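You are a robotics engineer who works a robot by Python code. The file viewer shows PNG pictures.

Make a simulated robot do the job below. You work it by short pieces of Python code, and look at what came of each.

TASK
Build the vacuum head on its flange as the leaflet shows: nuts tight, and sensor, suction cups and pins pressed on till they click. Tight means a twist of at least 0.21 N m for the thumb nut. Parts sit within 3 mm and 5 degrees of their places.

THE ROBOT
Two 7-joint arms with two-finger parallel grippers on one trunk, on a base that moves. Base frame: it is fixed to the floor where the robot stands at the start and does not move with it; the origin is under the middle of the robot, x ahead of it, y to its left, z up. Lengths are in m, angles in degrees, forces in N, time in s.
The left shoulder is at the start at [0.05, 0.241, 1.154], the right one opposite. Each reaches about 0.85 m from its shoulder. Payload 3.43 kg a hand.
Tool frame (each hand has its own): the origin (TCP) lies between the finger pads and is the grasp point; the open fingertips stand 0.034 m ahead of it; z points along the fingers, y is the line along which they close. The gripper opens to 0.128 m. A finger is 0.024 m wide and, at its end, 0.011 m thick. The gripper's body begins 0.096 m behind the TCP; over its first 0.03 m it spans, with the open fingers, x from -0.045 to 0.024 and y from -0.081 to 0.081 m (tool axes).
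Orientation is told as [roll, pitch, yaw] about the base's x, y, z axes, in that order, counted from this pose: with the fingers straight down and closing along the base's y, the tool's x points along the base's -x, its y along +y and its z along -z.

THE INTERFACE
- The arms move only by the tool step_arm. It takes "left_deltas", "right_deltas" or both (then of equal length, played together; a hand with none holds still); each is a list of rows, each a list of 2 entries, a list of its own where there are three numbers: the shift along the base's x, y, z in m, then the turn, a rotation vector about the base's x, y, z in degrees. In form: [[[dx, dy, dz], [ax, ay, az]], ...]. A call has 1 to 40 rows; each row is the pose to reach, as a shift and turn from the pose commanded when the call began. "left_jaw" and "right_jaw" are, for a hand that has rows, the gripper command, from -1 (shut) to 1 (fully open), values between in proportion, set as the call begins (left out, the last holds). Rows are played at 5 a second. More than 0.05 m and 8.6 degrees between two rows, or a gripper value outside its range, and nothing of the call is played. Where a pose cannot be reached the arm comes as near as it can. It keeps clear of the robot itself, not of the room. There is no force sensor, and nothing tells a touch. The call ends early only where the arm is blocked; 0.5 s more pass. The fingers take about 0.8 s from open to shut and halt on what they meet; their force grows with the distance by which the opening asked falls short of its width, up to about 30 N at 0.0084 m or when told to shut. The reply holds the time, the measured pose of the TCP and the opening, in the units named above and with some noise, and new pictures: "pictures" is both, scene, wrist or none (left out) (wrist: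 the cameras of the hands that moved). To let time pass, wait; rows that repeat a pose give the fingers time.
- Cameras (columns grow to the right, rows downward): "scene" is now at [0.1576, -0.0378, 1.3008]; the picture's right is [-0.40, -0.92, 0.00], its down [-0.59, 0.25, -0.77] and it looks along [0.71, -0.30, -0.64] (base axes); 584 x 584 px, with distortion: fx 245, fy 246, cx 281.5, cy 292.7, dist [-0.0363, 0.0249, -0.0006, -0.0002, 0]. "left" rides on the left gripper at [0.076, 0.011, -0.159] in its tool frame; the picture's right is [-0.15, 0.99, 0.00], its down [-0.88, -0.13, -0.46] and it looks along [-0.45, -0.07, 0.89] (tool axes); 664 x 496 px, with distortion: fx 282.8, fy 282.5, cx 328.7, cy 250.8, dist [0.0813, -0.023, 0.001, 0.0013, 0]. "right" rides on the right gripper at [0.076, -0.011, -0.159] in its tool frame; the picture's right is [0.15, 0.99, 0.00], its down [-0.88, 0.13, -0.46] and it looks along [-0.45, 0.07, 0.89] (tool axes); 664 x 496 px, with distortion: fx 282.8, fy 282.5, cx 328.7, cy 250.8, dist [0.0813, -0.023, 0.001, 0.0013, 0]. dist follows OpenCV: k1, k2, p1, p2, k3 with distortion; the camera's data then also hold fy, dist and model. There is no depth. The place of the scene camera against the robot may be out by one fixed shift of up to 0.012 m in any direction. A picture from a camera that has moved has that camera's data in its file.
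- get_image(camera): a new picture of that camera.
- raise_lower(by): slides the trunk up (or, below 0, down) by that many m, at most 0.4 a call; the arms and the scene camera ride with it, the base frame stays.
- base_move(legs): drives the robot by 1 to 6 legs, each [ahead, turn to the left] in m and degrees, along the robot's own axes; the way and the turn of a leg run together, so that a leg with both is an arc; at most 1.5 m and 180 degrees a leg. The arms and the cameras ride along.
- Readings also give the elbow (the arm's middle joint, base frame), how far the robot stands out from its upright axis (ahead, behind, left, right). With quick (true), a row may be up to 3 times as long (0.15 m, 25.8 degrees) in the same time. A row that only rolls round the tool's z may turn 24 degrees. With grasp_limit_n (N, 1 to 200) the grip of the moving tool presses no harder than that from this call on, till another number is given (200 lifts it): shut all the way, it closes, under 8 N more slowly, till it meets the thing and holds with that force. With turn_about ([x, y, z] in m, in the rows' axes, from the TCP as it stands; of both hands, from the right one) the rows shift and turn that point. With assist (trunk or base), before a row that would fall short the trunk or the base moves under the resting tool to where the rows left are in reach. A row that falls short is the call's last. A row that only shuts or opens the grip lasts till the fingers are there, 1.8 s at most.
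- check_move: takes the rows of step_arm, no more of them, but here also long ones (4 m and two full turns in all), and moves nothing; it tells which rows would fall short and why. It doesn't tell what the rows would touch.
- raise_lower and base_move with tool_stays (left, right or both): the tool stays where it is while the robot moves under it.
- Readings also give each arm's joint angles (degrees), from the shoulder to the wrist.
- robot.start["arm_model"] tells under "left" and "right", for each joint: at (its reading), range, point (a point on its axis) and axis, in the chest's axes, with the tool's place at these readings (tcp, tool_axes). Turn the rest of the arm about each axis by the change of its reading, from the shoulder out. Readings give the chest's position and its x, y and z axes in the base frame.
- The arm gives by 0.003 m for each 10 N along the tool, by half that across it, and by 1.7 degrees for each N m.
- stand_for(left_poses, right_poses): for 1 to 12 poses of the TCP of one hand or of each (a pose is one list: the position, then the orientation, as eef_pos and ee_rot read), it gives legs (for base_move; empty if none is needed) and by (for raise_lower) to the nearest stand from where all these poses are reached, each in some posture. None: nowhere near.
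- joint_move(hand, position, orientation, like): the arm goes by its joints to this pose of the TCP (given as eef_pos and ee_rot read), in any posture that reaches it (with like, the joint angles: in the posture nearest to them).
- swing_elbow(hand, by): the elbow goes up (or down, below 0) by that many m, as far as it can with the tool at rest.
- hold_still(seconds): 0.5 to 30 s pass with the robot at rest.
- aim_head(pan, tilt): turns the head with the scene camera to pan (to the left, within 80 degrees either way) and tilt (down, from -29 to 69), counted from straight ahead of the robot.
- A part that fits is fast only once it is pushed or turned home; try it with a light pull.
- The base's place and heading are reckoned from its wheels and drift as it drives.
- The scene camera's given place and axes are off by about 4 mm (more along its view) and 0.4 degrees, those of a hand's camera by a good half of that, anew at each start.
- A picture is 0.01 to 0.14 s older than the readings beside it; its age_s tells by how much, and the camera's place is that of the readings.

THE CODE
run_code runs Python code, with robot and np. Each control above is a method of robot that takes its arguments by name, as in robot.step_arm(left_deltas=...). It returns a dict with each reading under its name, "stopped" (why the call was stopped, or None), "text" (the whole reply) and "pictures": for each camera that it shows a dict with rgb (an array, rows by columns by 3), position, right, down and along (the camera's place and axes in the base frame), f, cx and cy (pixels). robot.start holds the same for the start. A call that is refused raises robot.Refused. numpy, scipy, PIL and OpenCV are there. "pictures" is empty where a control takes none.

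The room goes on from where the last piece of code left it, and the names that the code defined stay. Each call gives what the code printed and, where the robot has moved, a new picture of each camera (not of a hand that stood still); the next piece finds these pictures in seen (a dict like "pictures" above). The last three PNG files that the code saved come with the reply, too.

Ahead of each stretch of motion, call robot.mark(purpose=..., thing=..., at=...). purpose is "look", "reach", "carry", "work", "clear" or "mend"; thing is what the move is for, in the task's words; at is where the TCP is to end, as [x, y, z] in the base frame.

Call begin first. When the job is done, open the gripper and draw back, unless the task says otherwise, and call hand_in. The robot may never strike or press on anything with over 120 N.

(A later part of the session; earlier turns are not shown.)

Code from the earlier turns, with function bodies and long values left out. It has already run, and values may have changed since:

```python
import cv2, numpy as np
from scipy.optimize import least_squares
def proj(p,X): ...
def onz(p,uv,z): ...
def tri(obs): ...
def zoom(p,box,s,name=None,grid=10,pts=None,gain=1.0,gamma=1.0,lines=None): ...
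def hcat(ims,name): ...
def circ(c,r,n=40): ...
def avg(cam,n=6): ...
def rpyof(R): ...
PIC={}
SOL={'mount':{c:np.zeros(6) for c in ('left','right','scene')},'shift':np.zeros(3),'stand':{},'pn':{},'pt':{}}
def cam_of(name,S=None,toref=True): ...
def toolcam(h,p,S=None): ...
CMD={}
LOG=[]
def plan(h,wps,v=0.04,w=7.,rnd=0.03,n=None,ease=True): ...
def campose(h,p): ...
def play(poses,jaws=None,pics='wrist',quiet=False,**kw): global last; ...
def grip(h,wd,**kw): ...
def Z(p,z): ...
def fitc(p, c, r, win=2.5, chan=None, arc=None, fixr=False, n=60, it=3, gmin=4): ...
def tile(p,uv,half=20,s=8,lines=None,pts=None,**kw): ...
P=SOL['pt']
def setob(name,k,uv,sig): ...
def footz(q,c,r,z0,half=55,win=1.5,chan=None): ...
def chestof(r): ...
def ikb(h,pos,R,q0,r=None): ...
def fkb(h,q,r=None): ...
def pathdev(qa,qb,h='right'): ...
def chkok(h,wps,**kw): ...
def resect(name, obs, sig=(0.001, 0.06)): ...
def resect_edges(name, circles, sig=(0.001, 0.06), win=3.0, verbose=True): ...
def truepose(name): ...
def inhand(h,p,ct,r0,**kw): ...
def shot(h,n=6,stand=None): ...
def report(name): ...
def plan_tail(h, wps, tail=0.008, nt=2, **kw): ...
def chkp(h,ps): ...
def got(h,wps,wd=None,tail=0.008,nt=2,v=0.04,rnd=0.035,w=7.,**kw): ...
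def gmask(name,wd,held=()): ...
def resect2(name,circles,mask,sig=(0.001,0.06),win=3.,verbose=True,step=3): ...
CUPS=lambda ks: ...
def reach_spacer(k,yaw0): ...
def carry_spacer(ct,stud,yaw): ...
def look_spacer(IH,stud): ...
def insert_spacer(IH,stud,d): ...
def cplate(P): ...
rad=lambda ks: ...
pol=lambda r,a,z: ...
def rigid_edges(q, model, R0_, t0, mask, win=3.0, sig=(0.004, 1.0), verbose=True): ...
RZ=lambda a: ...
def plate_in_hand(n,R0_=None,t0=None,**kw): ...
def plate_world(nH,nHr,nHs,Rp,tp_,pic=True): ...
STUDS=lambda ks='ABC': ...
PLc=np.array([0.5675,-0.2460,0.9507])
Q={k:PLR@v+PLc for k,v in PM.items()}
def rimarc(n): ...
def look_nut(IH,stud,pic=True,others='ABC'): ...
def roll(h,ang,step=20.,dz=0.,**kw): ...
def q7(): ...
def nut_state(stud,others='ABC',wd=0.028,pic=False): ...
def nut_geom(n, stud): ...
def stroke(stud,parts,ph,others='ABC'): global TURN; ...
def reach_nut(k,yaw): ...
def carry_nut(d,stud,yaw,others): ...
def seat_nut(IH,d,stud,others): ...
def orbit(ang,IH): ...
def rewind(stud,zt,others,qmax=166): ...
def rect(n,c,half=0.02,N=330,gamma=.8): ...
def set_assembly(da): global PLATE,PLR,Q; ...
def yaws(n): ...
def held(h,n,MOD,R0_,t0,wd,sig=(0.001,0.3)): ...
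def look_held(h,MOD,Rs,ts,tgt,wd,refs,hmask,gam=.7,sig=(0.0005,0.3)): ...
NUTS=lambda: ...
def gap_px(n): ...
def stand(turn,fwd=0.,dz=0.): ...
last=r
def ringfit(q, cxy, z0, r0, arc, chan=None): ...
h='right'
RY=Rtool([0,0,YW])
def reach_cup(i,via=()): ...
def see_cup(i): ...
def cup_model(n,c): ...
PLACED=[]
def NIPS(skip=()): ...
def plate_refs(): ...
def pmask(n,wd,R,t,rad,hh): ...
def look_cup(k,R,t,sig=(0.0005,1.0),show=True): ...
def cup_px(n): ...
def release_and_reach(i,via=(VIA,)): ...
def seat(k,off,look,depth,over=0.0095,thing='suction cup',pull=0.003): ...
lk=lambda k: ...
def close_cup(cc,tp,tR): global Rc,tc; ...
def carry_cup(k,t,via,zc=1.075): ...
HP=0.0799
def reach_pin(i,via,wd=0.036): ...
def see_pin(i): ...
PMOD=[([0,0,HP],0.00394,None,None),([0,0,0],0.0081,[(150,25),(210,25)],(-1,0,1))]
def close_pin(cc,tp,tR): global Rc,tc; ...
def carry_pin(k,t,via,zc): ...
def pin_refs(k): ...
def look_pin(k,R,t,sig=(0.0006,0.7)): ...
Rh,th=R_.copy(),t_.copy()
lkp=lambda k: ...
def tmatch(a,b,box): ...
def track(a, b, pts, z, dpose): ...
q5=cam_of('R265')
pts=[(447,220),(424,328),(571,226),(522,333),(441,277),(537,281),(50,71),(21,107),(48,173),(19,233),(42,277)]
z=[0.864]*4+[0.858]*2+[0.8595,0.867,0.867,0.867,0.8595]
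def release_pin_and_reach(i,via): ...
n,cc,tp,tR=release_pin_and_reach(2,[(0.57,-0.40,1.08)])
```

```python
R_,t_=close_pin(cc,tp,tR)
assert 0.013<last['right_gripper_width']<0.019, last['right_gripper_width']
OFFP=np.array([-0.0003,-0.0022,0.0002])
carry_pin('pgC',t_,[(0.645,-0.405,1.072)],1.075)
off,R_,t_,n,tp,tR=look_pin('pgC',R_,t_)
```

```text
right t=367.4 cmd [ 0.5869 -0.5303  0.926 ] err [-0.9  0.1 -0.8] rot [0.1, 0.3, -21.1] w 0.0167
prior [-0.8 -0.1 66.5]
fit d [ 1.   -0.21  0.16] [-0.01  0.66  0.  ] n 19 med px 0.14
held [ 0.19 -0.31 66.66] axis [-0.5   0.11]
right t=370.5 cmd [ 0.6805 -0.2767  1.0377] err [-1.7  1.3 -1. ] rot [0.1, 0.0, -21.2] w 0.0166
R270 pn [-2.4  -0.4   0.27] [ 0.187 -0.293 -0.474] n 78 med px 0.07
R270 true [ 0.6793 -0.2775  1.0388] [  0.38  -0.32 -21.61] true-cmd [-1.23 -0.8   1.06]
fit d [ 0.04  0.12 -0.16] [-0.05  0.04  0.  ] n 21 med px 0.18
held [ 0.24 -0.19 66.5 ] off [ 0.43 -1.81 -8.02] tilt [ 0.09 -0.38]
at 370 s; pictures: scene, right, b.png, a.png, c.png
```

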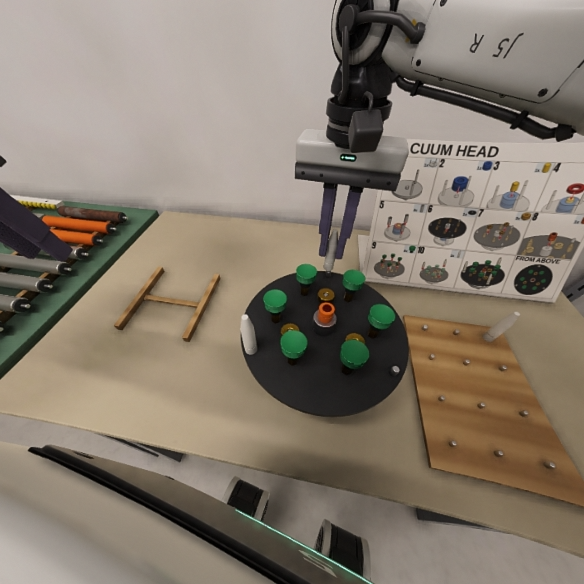

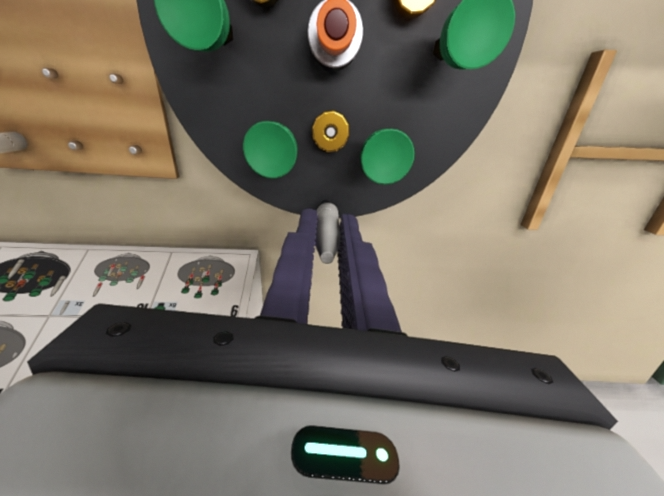

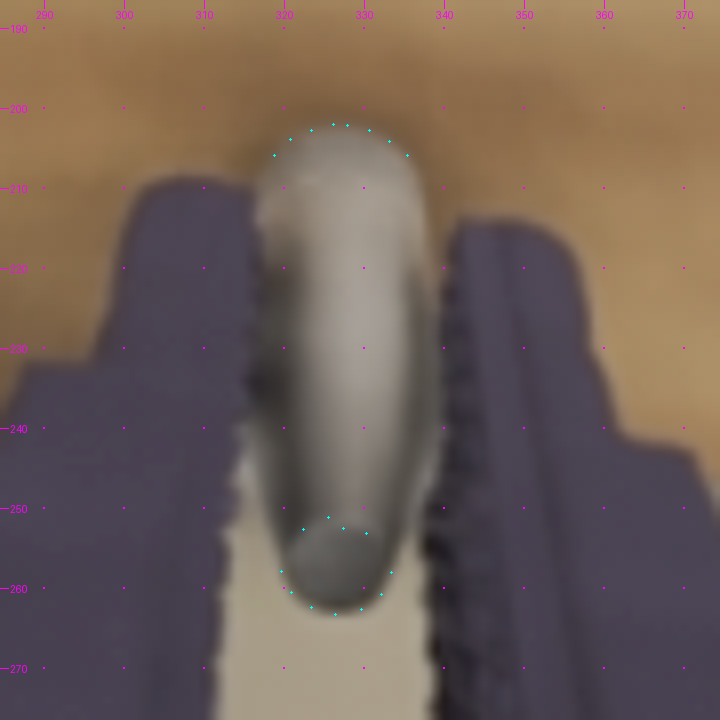

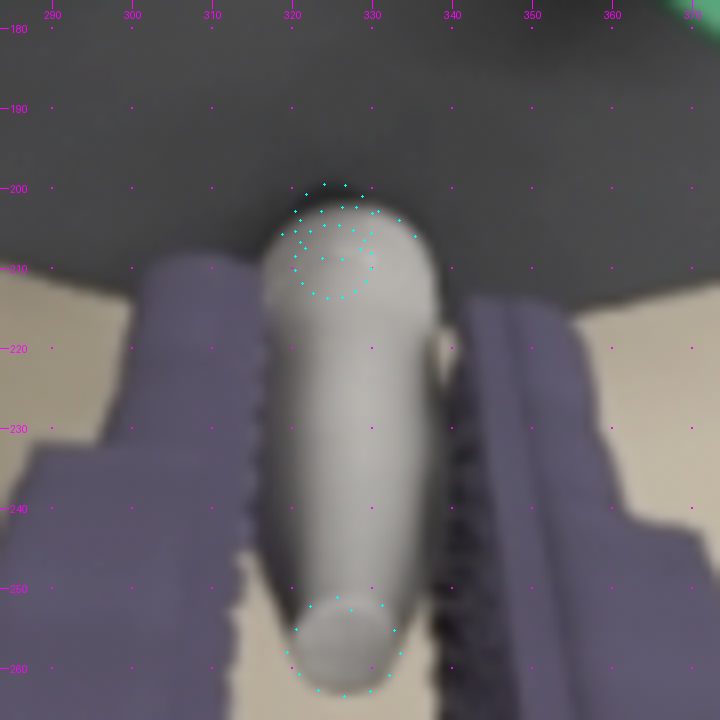

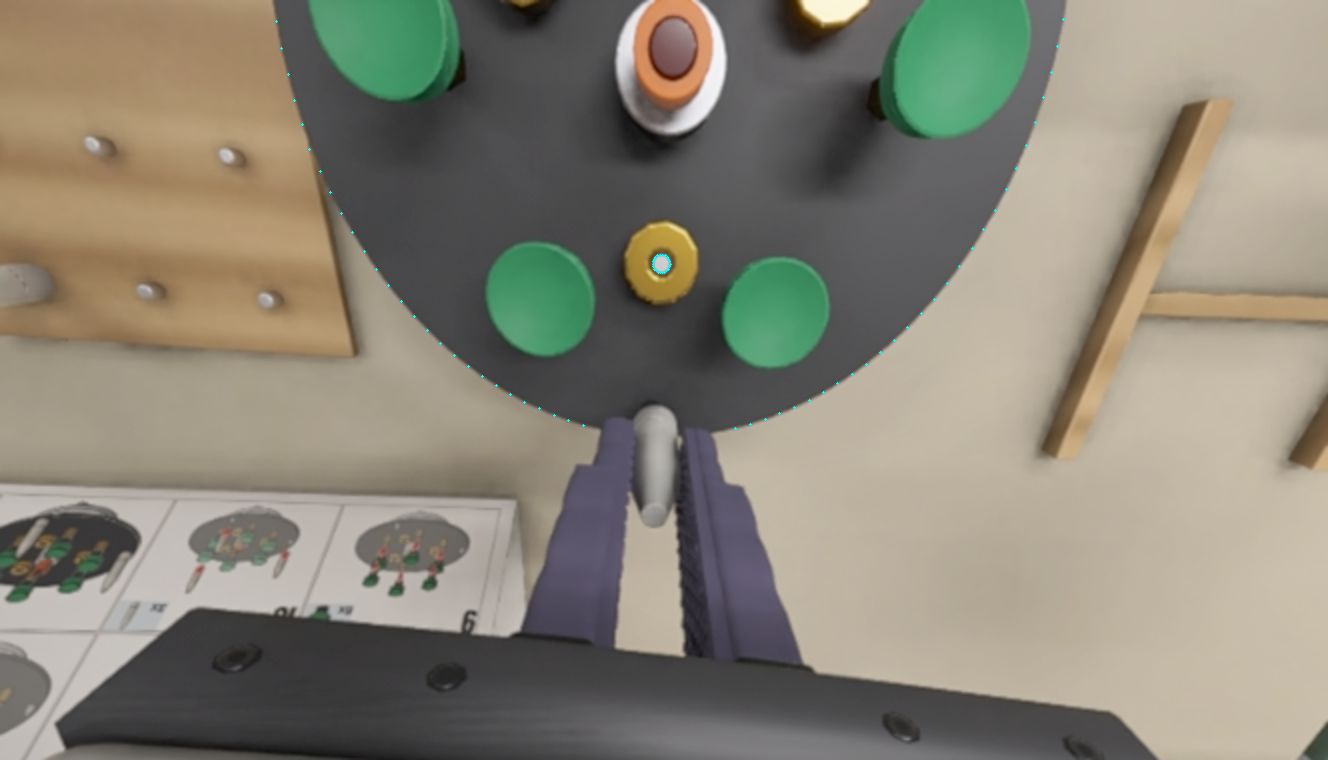

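```python
from itertools import product
# heights and centres of the seated cups from earlier pictures
CT={}
for k,names in (('n90',['R240','R242','R250','R252','R260','R262','R255']),('n30',['R250','R252','R260','R262']),('n150',['R255','R257','R260','R262','R265']),('n210',['R260','R262','R265']),('n270',['R265','R267','R270']),('n330',['R270'])):
    obs=[]
    for n_ in names:
        q=cam_of(n_); f=fitc(q,Z(Q[k],1.0055),0.0168,win=3,arc=(0,100),chan=(-1,1,0)); obs.append((q,f['uv']))
    if len(obs)>1:
        X,res=tri(obs); CT[k]=X; print(k,((X-Z(Q[k],1.0055))*1e3).round(2),np.abs(res).max())
n_='R270'; M=gmask(n_,0.016); keep=SOL['pn'][n_].copy(); q=cam_of(n_)
for k in ('n30','n330'):
    f=fitc(q,Z(Q[k],1.0055),0.0168,win=3,chan=(-1,1,0)); print(k,((f['c']-Q[k])*1e3).round(2)[:2],round(f['r']*1e3,2))
f=fitc(q,Z(P['stC'],.9668),0.014,win=2); print('nut',((f['c']-NUTS()[2][0])*1e3).round(2))
f=fitc(q,Q['hub'],0.0171,win=2,arc=(0,110)); print('hub',((f['c']-Q['hub'])*1e3).round(2))
```

```text
n90 [-0.06 -0.1  -0.72] 0.3
n30 [-0.23 -0.1  -0.42] 0.2
n150 [ 0.06 -0.16 -0.19] 0.4
n210 [ 0.18 -0.   -0.43] 0.3
n270 [-0.25  0.17 -0.82] 0.7
n30 [-0.84 -0.05] 17.15
n330 [-0.68  0.24] 17.17
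nut [-0.04  0.05  0.01]
hub [-0.32 -0.06  0.  ]
at 370 s; pictures: none, as the robot has not moved
```

```python
def look_pin(k,R,t,sig=(0.0006,0.7),psig=(0.002,0.4)):
    n=shot(h,8); M=pmask(n,0.016,R,t,(.009,.009),HP); M0=gmask(n,0.016)
    q=toolcam(h,PIC[n]['p']); cv2.fillConvexPoly(M0,cv2.convexHull(np.round(proj(q,np.r_[circ([0,0,0],.011,16),circ([0,0,HP],.011,16)]@R.T+t)).astype(np.int32)),1)
    resect2(n,pin_refs(k),M,sig=psig,win=5,verbose=False)
    E1=resect2(n,pin_refs(k),M,sig=psig,win=3); tp,tR=report(n)
    R,t,E=rigid_edges(q,[PMOD[0],([0,0,0],0.0081,[(150,25),(210,25)],None)],R,t,np.zeros((496,664),np.uint8),sig=sig,win=2.0)
    b=tp+tR@t; ax=tR@R[:,2]; off=Q[k]-b
    print('held',(t*1e3).round(2),'off',(off*1e3).round(2),'tilt',np.degrees(ax[:2]).round(2))
    q=cam_of(n); tile(q,(329,222),45,8,name='a.png',lines=[E,proj(q,circ(Q[k],0.0042,16))],gamma=.7)
    zoom(q,(0,0,664,380),2,name='c.png',grid=0,lines=[E1],gamma=.7)
    return off,R,t,n,tp,tR
BIAS=np.array([0.0006,-0.0001,0]); Rh,th=R_.copy(),t_.copy(); nh=n
lkp=lambda k:look_pin(k,Rh,th,sig=(0.0008,0.8),psig=(0.01,2.))
ok=seat('pgC',off,lkp,0.0134,over=0.0100,thing='pin',pull=0.0032); print(ok)
```

```text
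R271 pn [-10.22   2.2   -0.98] [-0.679 -1.835 -1.225] n 76 med px 0.06
R271 true [ 0.6761 -0.2789  1.018 ] [  0.54  -2.61 -22.52] true-cmd [-4.27 -0.45 11.66]
fit d [ 0.    0.03 -0.25] [-0.05 -0.06  0.  ] n 21 med px 0.15
held [ 0.24 -0.15 66.26] off [ 1.11  0.37 12.49] tilt [-2.18  0.33]
engaged 12.49 force 39.9
R272 pn [ 1.94 -0.95 -0.83] [-0.017  0.106 -0.969] n 74 med px 0.05
R272 true [ 0.6793 -0.2797  1.0178] [  0.26   0.36 -22.16] true-cmd [-1.07 -1.28 -3.32]
fit d [-0.03  0.06 -0.29] [ 0.  -0.1 -0. ] n 21 med px 0.2
held [ 0.2  -0.13 66.22] off [ 1.16  0.18 12.64] tilt [ 0.66 -0.49]
engaged 12.64 pull 10.1 hand rose -0.12
True
at 373 s; pictures: scene, right, a.png, c.png
```

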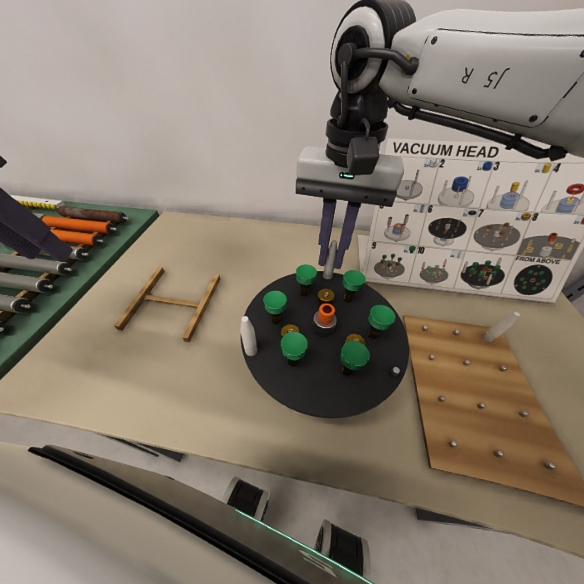

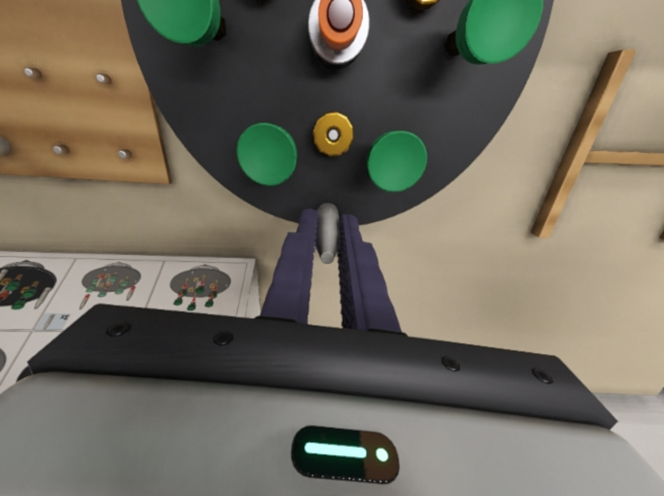

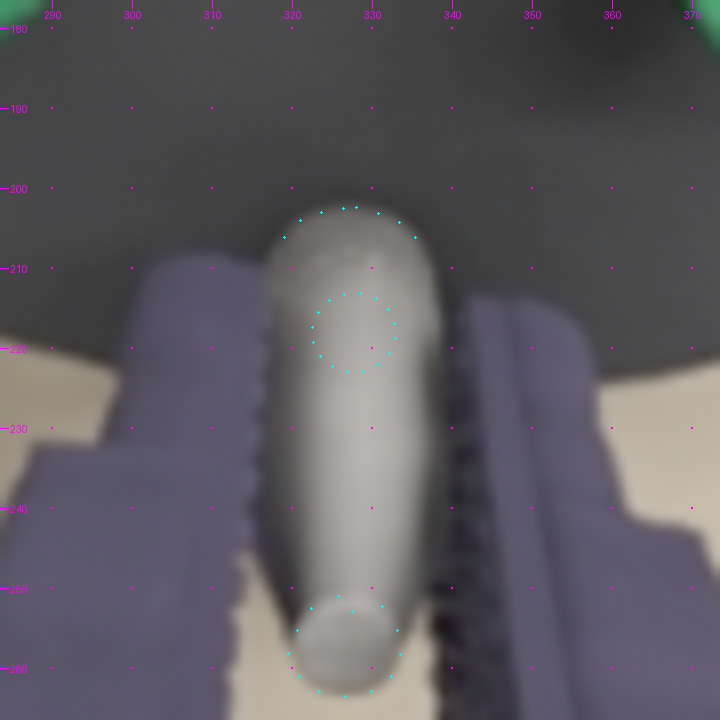

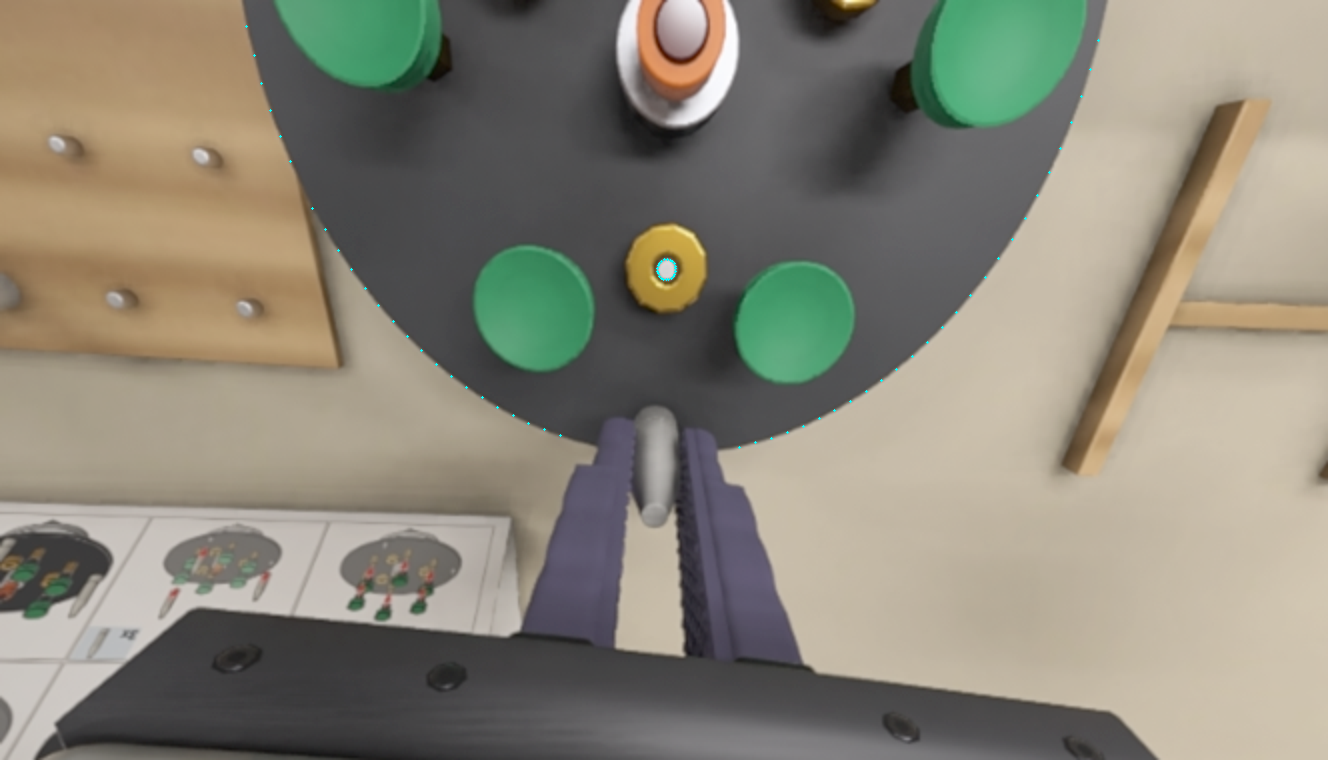

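```python
PLACED.append('pgC'); OFFB=np.array([-0.0012,-0.0008,0.0])
n,cc,tp,tR=release_pin_and_reach(3,[(0.63,-0.43,1.07)])
```

```text
right t=378.0 cmd [ 0.5712 -0.5881  0.926 ] err [-1.8  0.1 -0.9] rot [0.0, 0.0, -20.9] w 0.0363
pin top in tool [ -1.76   0.53 -13.4 ] r 3.67 rms 0.21
foot - top [ -0.46  -0.25 -79.9 ] r 8.94 0.08
at 378 s; pictures: scene, right, a.png
```

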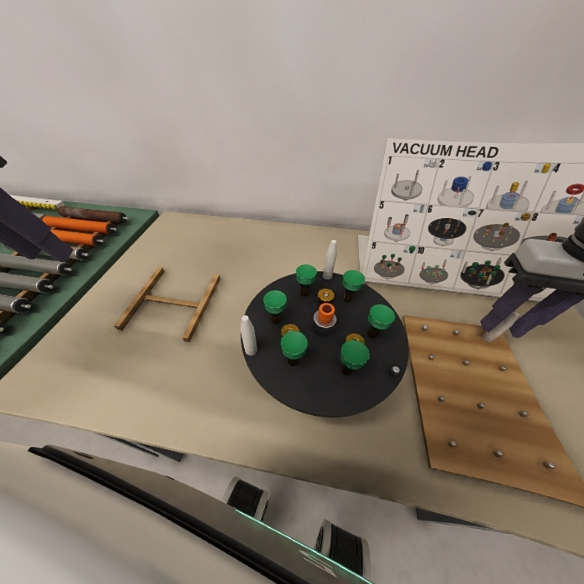

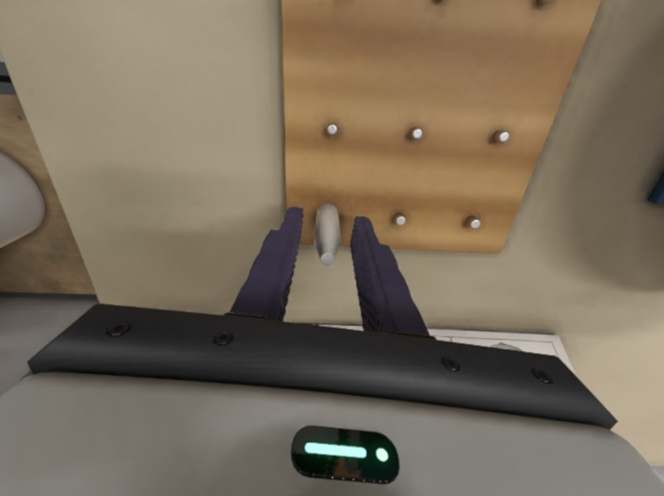

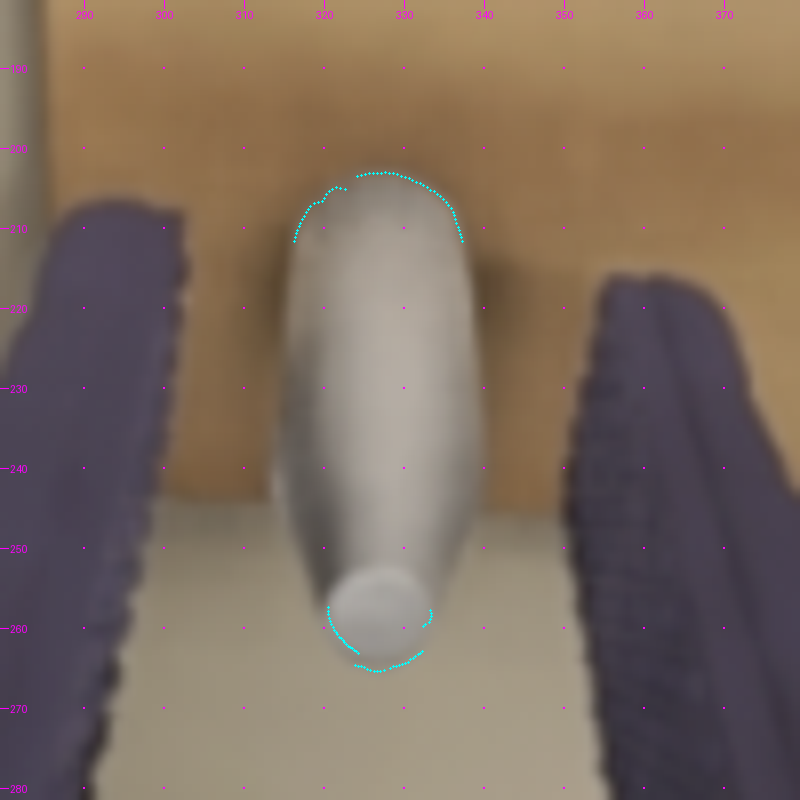

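```python
cc=cc+tR@np.array([0.0009,-0.0002,0])
R_,t_=close_pin(cc,tp,tR)
assert 0.013<last['right_gripper_width']<0.019, last['right_gripper_width']
OFFP=np.array([-0.0014,-0.0002,0.0002])
carry_pin('pgA',t_,[(0.515,-0.43,1.062)],1.068)
off,R_,t_,n,tp,tR=look_pin('pgA',R_,t_)
```

```text
right t=378.8 cmd [ 0.5712 -0.5881  0.926 ] err [-1.8  0.  -1. ] rot [0.0, 0.0, -20.9] w 0.0167
prior [-0.93 -0.1  66.5 ]
fit d [ 0.59 -0.17  0.04] [-0.09  0.85  0.  ] n 19 med px 0.15
held [-0.34 -0.27 66.54] axis [-0.8   0.06]
right t=382.1 cmd [ 0.4838 -0.3262  1.0376] err [-1.1  1.4 -1.5] rot [0.0, 0.0, -20.9] w 0.0166
R275 pn [-0.43  1.13 -0.94] [ 0.449  0.121 -0.587] n 97 med px 0.22
R275 true [ 0.4826 -0.3256  1.0358] [  0.35   0.32 -21.63] true-cmd [-1.11  0.63 -1.81]
fit d [ 0.02 -0.   -0.01] [ 0.07  0.12 -0.  ] n 20 med px 0.13
held [-0.32 -0.27 66.53] off [-0.07 -1.35 -5.  ] tilt [ 1.07 -0.66]
at 382 s; pictures: scene, right, b.png, a.png, c.png
```

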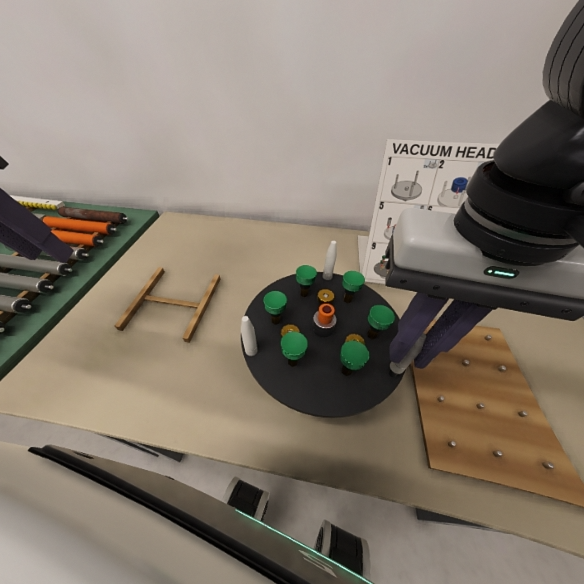

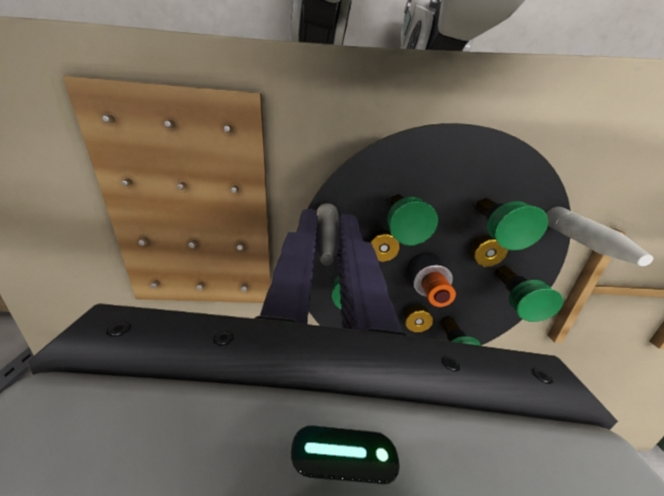

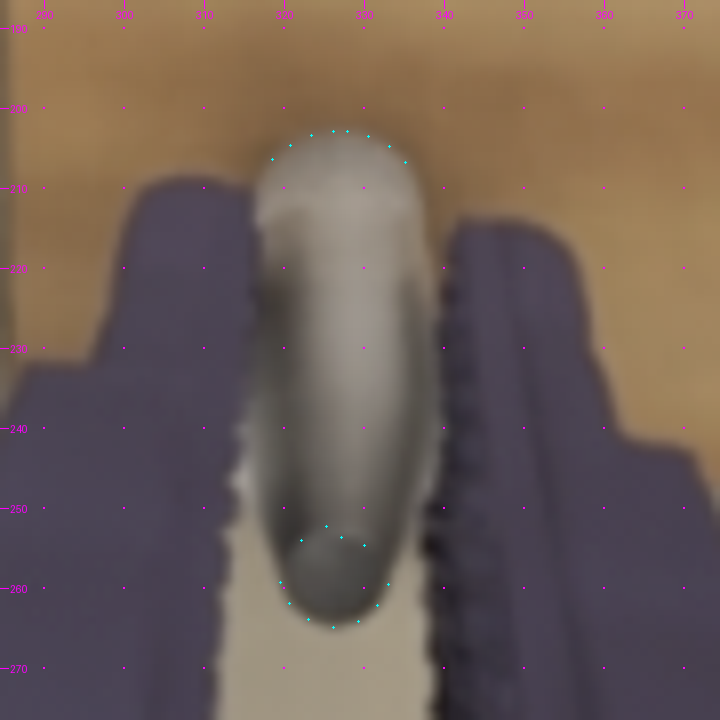

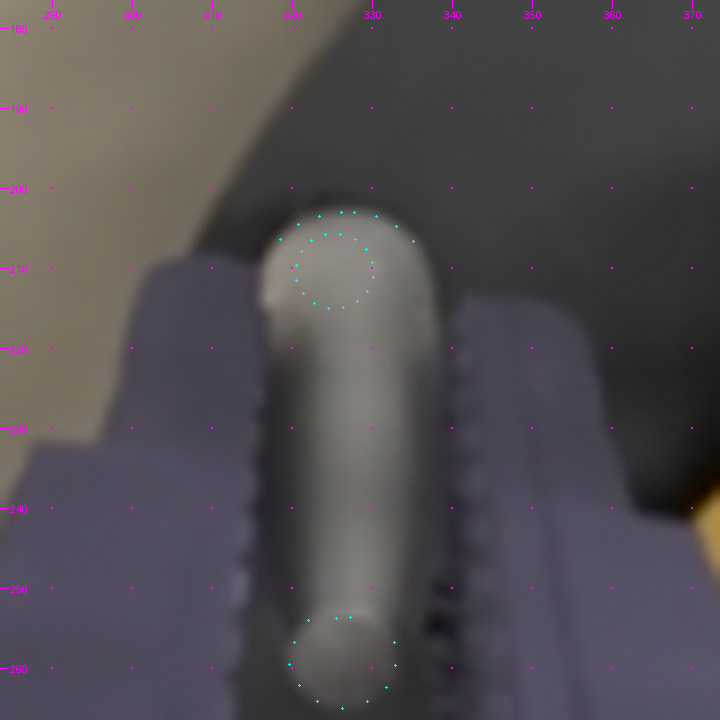

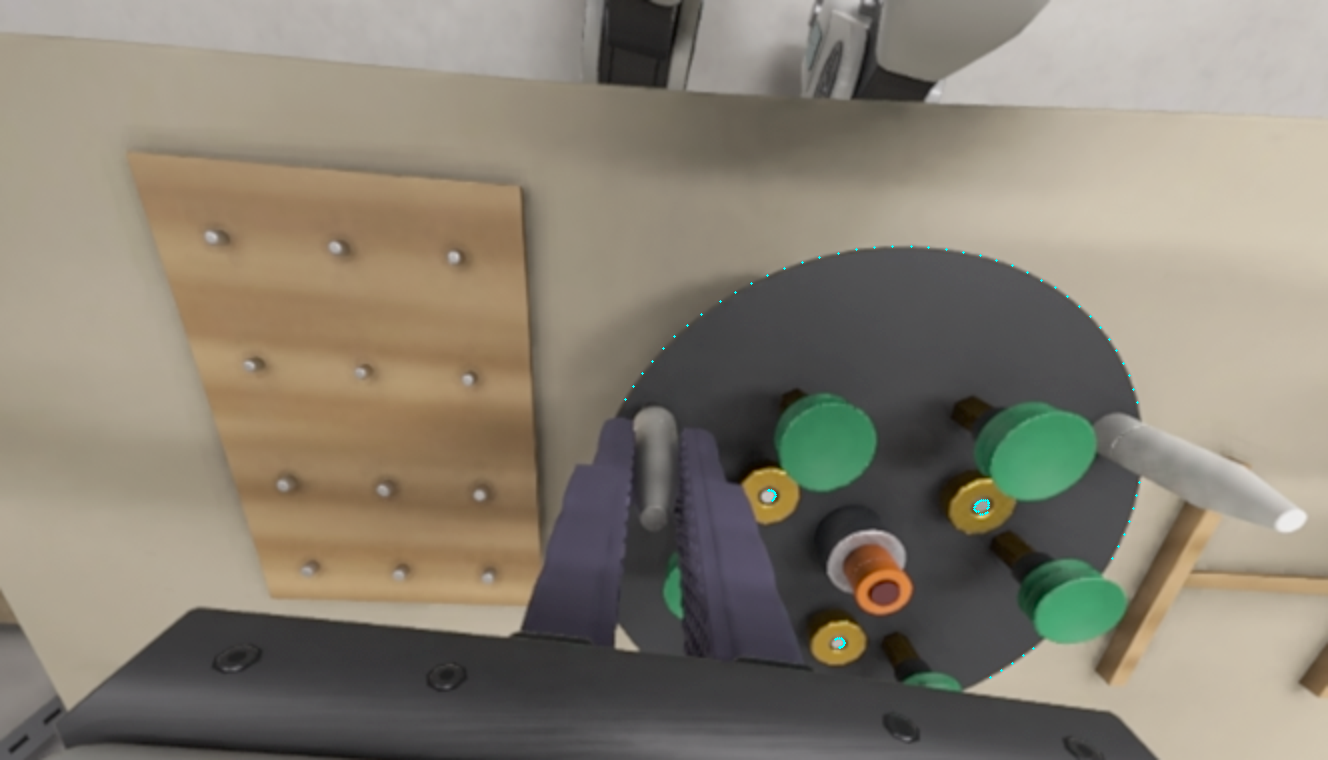

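```python
def refs2(k,q=None):
    return [(PLc,0.1302,(0,100),None)]+NUTS()+[(Z(Q[j],1.005),0.0169,(0,100),(-1,1,0)) for j in ('n90','n150','n210')]+[(Q['hub'],0.0171,(180,80),None)]
n_=n; M=gmask(n_,0.016); q=cam_of(n_)
for c,r,z1 in [(Z(Q['pgB'],.9507),.010,1.034),(Z(Q['n30'],.9507),.018,1.006),(Z(Q['n330'],.9507),.018,1.006),(Z(Q['n270'],.9507),.018,1.006)]:
    cv2.fillConvexPoly(M,cv2.convexHull(np.round(proj(q,np.r_[circ(c,r+.002,16),circ(Z(c,z1),r+.002,16)])).astype(np.int32)),1)
E1=resect2(n_,refs2('pgA'),M,sig=(0.003,0.5),win=2.5); tp,tR=report(n_)
off2=Q['pgA']-(tp+tR@t_); print((off2*1e3).round(2))
zoom(cam_of(n_),(280,100,664,370),3.2,name='c.png',grid=0,lines=[E1,proj(cam_of(n_),circ(PLc,.1302,90))],gamma=.7)
```

```text
R275 pn [-1.63  2.16 -0.35] [ 0.243 -0.016 -0.762] n 115 med px 0.13
R275 true [ 0.4818 -0.3253  1.0366] [  0.2    0.12 -21.81] true-cmd [-1.98  0.85 -0.97]
[ 0.65 -1.33 -5.84]
at 382 s; pictures: c.png
```

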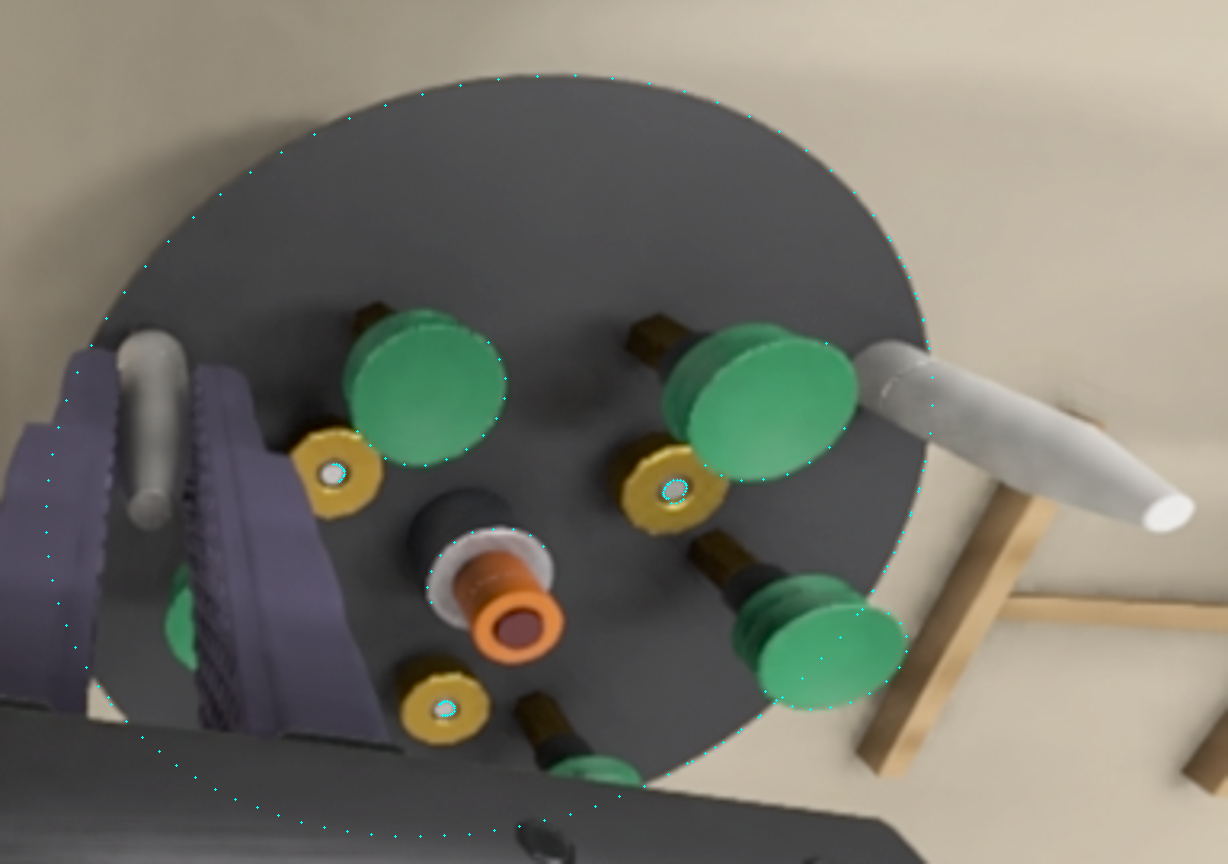

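```python
Rh,th=R_.copy(),t_.copy(); offm=(off+off2)/2
ok=seat('pgA',offm,lkp,0.0134,over=0.0105,thing='pin',pull=0.0032); print(ok)
```

```text
R276 pn [ 4.68  3.81 -0.49] [-0.172  1.08  -0.453] n 80 med px 0.26
R276 true [ 0.4841 -0.3256  1.014 ] [ -0.52   0.96 -21.52] true-cmd [0.66 1.8  5.73]
fit d [-0.04 -0.06 -0.07] [ 0.05 -0.13 -0.  ] n 21 med px 0.17
held [-0.36 -0.33 66.45] off [-0.48 -0.55 16.7 ] tilt [1.88 0.  ]
engaged 16.7 force 20.1
R277 pn [ 2.7  -2.06 -2.13] [ 0.842  0.758 -0.517] n 81 med px 0.22
R277 true [ 0.4837 -0.3268  1.014 ] [  0.69   1.05 -21.5 ] true-cmd [ 0.21  0.6  -3.21]
fit d [-0.03  0.01 -0.06] [ 0.02 -0.21 -0.  ] n 21 med px 0.21
held [-0.35 -0.26 66.47] off [-0.47 -0.75 16.72] tilt [ 1.43 -1.15]
engaged 16.72 pull 9.7 hand rose -0.01
True
at 385 s; pictures: scene, right, a.png, c.png
```

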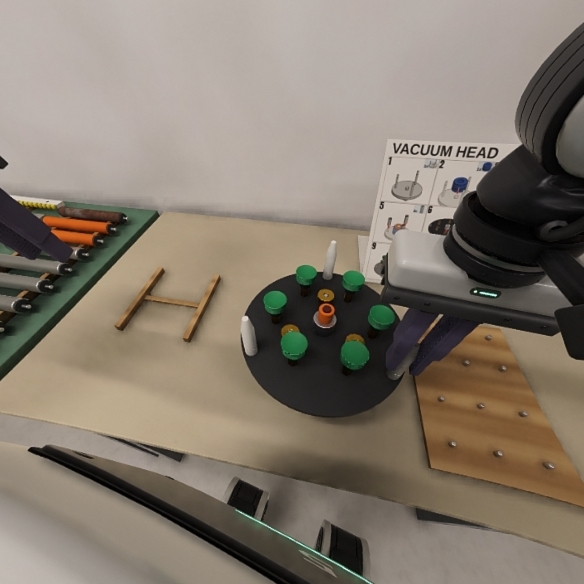

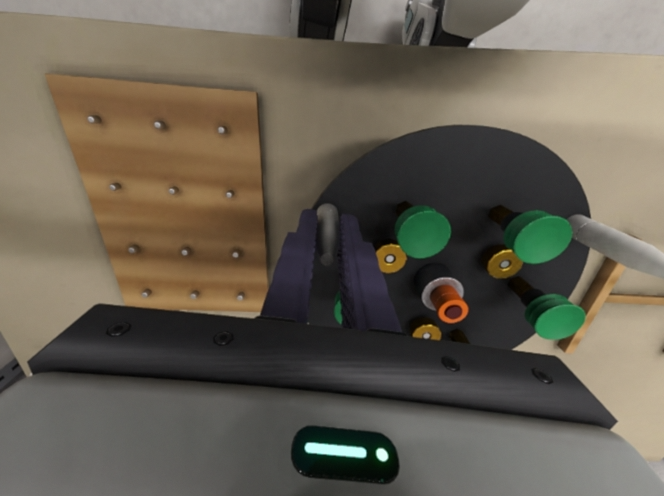

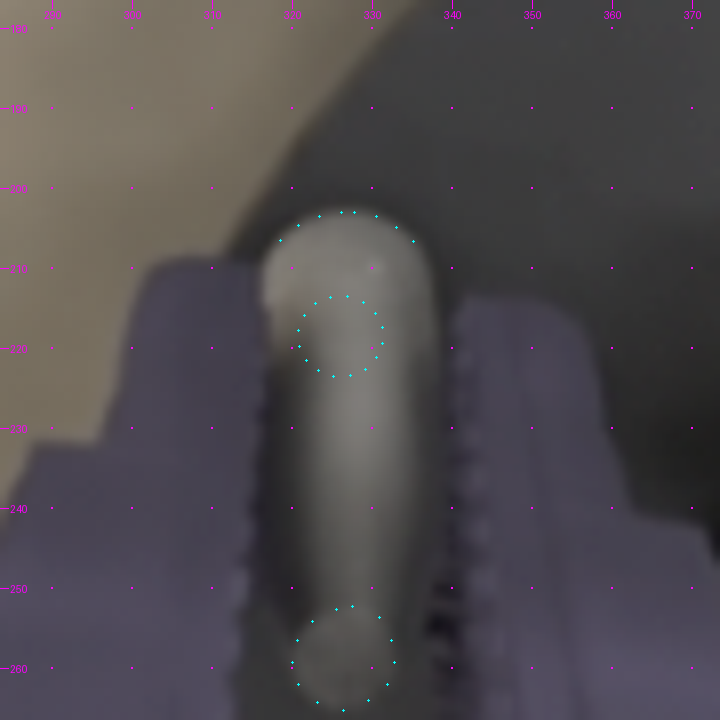

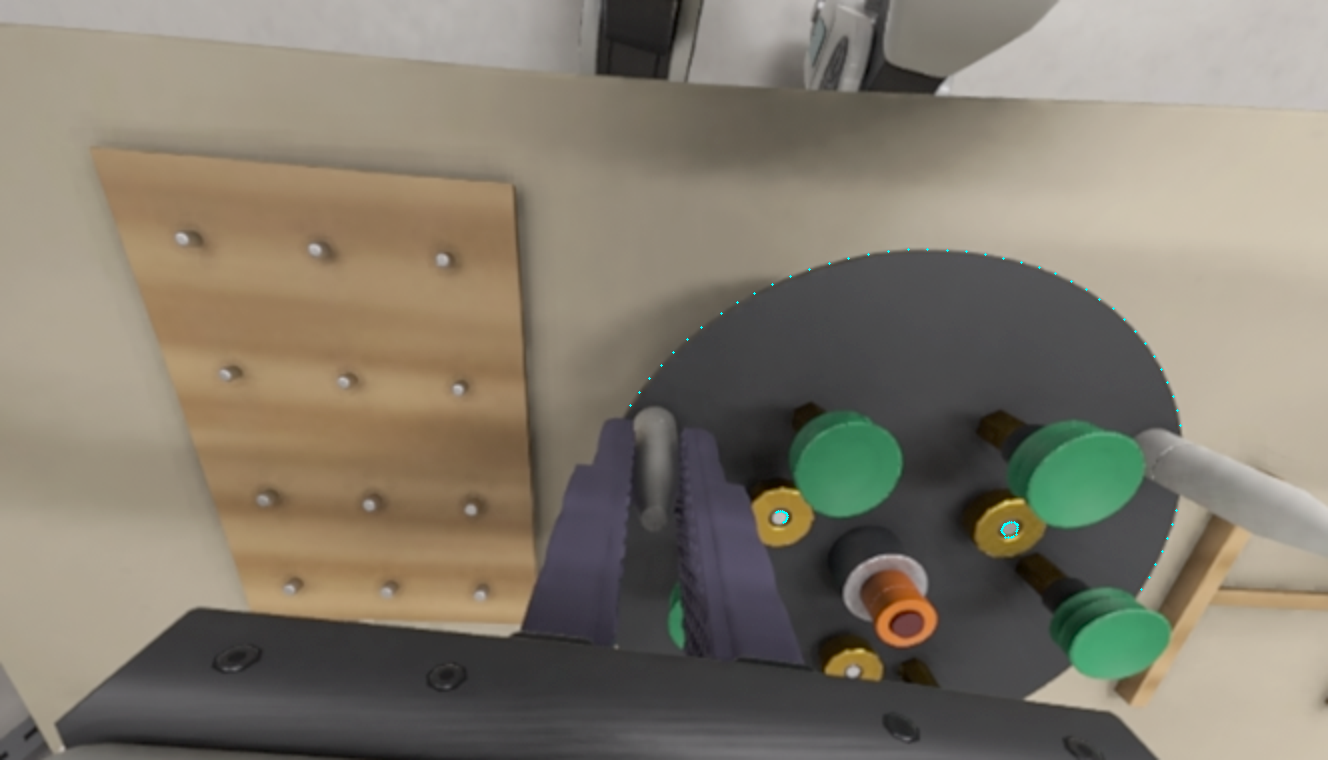

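```python
def refit(n_,psig=(0.01,2.)):
    M=gmask(n_,0.016); q=cam_of(n_)
    for c,r,z1 in [(Z(Q['pgB'],.9507),.010,1.034),(Z(Q['n30'],.9507),.018,1.006),(Z(Q['n330'],.9507),.018,1.006),(Z(Q['n270'],.9507),.018,1.006)]:
        cv2.fillConvexPoly(M,cv2.convexHull(np.round(proj(q,np.r_[circ(c,r+.002,16),circ(Z(c,z1),r+.002,16)])).astype(np.int32)),1)
    resect2(n_,refs2('pgA'),M,sig=psig,win=4,verbose=False); E1=resect2(n_,refs2('pgA'),M,sig=psig,win=2); tp,tR=report(n_)
    print('   off',((Q['pgA']-(tp+tR@th))*1e3).round(2)); return E1
def worldlag(a,b_,pts,z):
    X,UV=track(a,b_,pts,z,None); keep=SOL['pn'][b_].copy()
    def f(x): SOL['pn'][b_]=x; return np.r_[(proj(cam_of(b_),X)-UV).ravel(),x[3:]/np.radians(1)*.3]
    s=least_squares(f,keep,x_scale=1e-3,loss='soft_l1',f_scale=.4); SOL['pn'][b_]=s.x; tpW,tRW=truepose(b_); SOL['pn'][b_]=keep
    print(b_,len(X),'res',np.abs(s.fun[:-3]).mean().round(2),'world-cmd',((tpW-PIC[b_]['cmd'][0])*1e3).round(2),rpyof(tRW).round(2))
for n_ in ('R275','R276','R277'): E1=refit(n_)
ptsA=[(107,118),(168,123),(227,128),(126,182),(181,185),(235,189),(143,242),(192,244),(240,246),(154,284),(200,286),(244,288),(67,77),(260,93),(135,298),(605,232),(556,341)]
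zA=[0.866]*12+[0.8595]*3+[0.864]*2
for b_ in ('R276','R277'): worldlag('R275',b_,ptsA,zA)
for l in LOG[-3:]: print(l[1][0],l[2],l[3])
```

```text
R275 pn [-1.69  2.21 -0.37] [ 0.243 -0.025 -0.781] n 115 med px 0.13
R275 true [ 0.4817 -0.3253  1.0366] [  0.21   0.11 -21.83] true-cmd [-2.02  0.87 -0.98]
   off [ 0.68 -1.35 -5.83]
R276 pn [-0.14  6.68  0.95] [-0.944  0.262 -0.811] n 92 med px 0.15
R276 true [ 0.4815 -0.3254  1.0168] [ -0.94  -0.08 -21.88] true-cmd [-1.98  2.02  8.52]
   off [ 1.24  0.06 13.98]
R277 pn [-1.88  0.33 -0.97] [ 0.17  -0.041 -0.821] n 94 med px 0.14
R277 true [ 0.4812 -0.3268  1.0164] [  0.35   0.06 -21.81] true-cmd [-2.23  0.67 -0.79]
   off [ 1.07 -0.05 14.37]
R276 16 res 0.16 world-cmd [-3.03  0.36  6.08] [  0.    -0.17 -21.81]
R277 16 res 0.32 world-cmd [-2.73  1.96 -2.16] [  0.09  -0.19 -21.7 ]
[ 0.4838 -0.3262  1.0376] [0.4827, -0.3248, 1.0361] [0.0, 0.0, -20.9]
[ 0.4834 -0.3274  1.0083] [0.4827, -0.3279, 1.0151] [0.0, -0.1, -20.9]
[ 0.4834 -0.3274  1.0172] [0.4825, -0.3274, 1.0167] [0.2, 0.0, -20.9]
at 385 s; pictures: none, as the robot has not moved
```

```python
p1=CMD[h][0].copy()
play({h:[(p1+[0,0,0.0013],RY),(p1+[0,0,0.0026],RY)]},pics=None)
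n=shot(h,8); SOL['pn'][n]=np.r_[-0.0015,0.001,-0.0008,np.radians([0.2,0,-0.8])]
refit(n); worldlag('R275',n,ptsA,zA)
q=toolcam(h,PIC[n]['p']); R,t,E=rigid_edges(q,[PMOD[0],([0,0,0],0.0081,[(150,25),(210,25)],None)],Rh,th,np.zeros((496,664),np.uint8),sig=(0.001,0.8),win=2.0); print((t*1e3).round(2))
```

```text
right t=385.4 cmd [ 0.4834 -0.3274  1.0198] err [-0.8 -0.2 -3.1] rot [0.3, 0.1, -20.9] w 0.0166
R278 pn [-2.08  0.36 -0.79] [ 0.157 -0.061 -0.837] n 95 med px 0.14
R278 true [ 0.4811 -0.3269  1.0166] [  0.41   0.11 -21.81] true-cmd [-2.3   0.5  -3.17]
   off [ 1.19  0.04 14.14]
R278 16 res 0.34 world-cmd [-2.53  1.75 -4.54] [  0.18  -0.05 -21.69]
fit d [-0.01  0.01 -0.16] [ 0.01 -0.25 -0.  ] n 21 med px 0.2
[-0.33 -0.27 66.36]
at 385 s; pictures: scene
```

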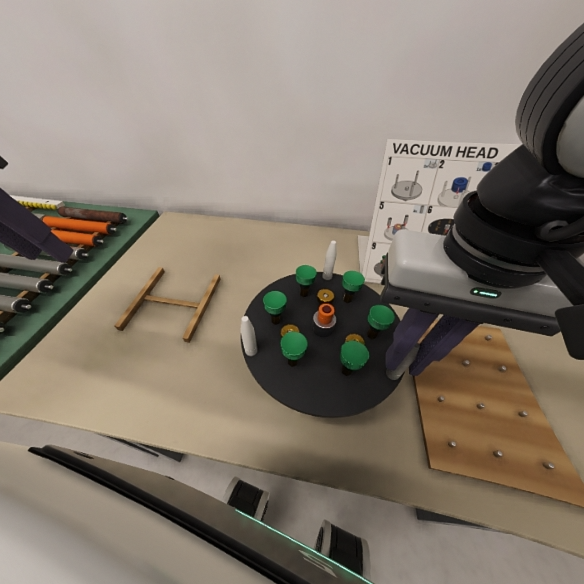

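```python
PLACED.append('pgA'); p0=CMD[h][0].copy(); END=np.array([0.47,-0.45,1.12])
robot.mark(purpose='clear',thing='pin',at=[float(x) for x in END])
ps=plan(h,[(Z(p0,1.10),RY),(END,RY)],v=0.04,rnd=0.02); chkp(h,ps)
grip(h,0.040,pics=None,quiet=True)
play({h:ps},pics=None)
nF=shot(h,12); pS=avg('scene',16)
zoom(PIC[nF]['p'],(380,110,664,370),4,name='a.png',grid=0,gamma=.7)
zoom(pS,(225,225,425,425),6,name='b.png',grid=0,gamma=.7)
zoom(pS,(360,130,584,310),6,name='c.png',grid=0,gamma=1.0)
```

```text
right t=388.2 cmd [ 0.47 -0.45  1.12] err [-0.6 -1.5 -0.3] rot [0.5, 0.2, -20.8] w 0.0403
at 388 s; pictures: scene, right, a.png, b.png, c.png
```

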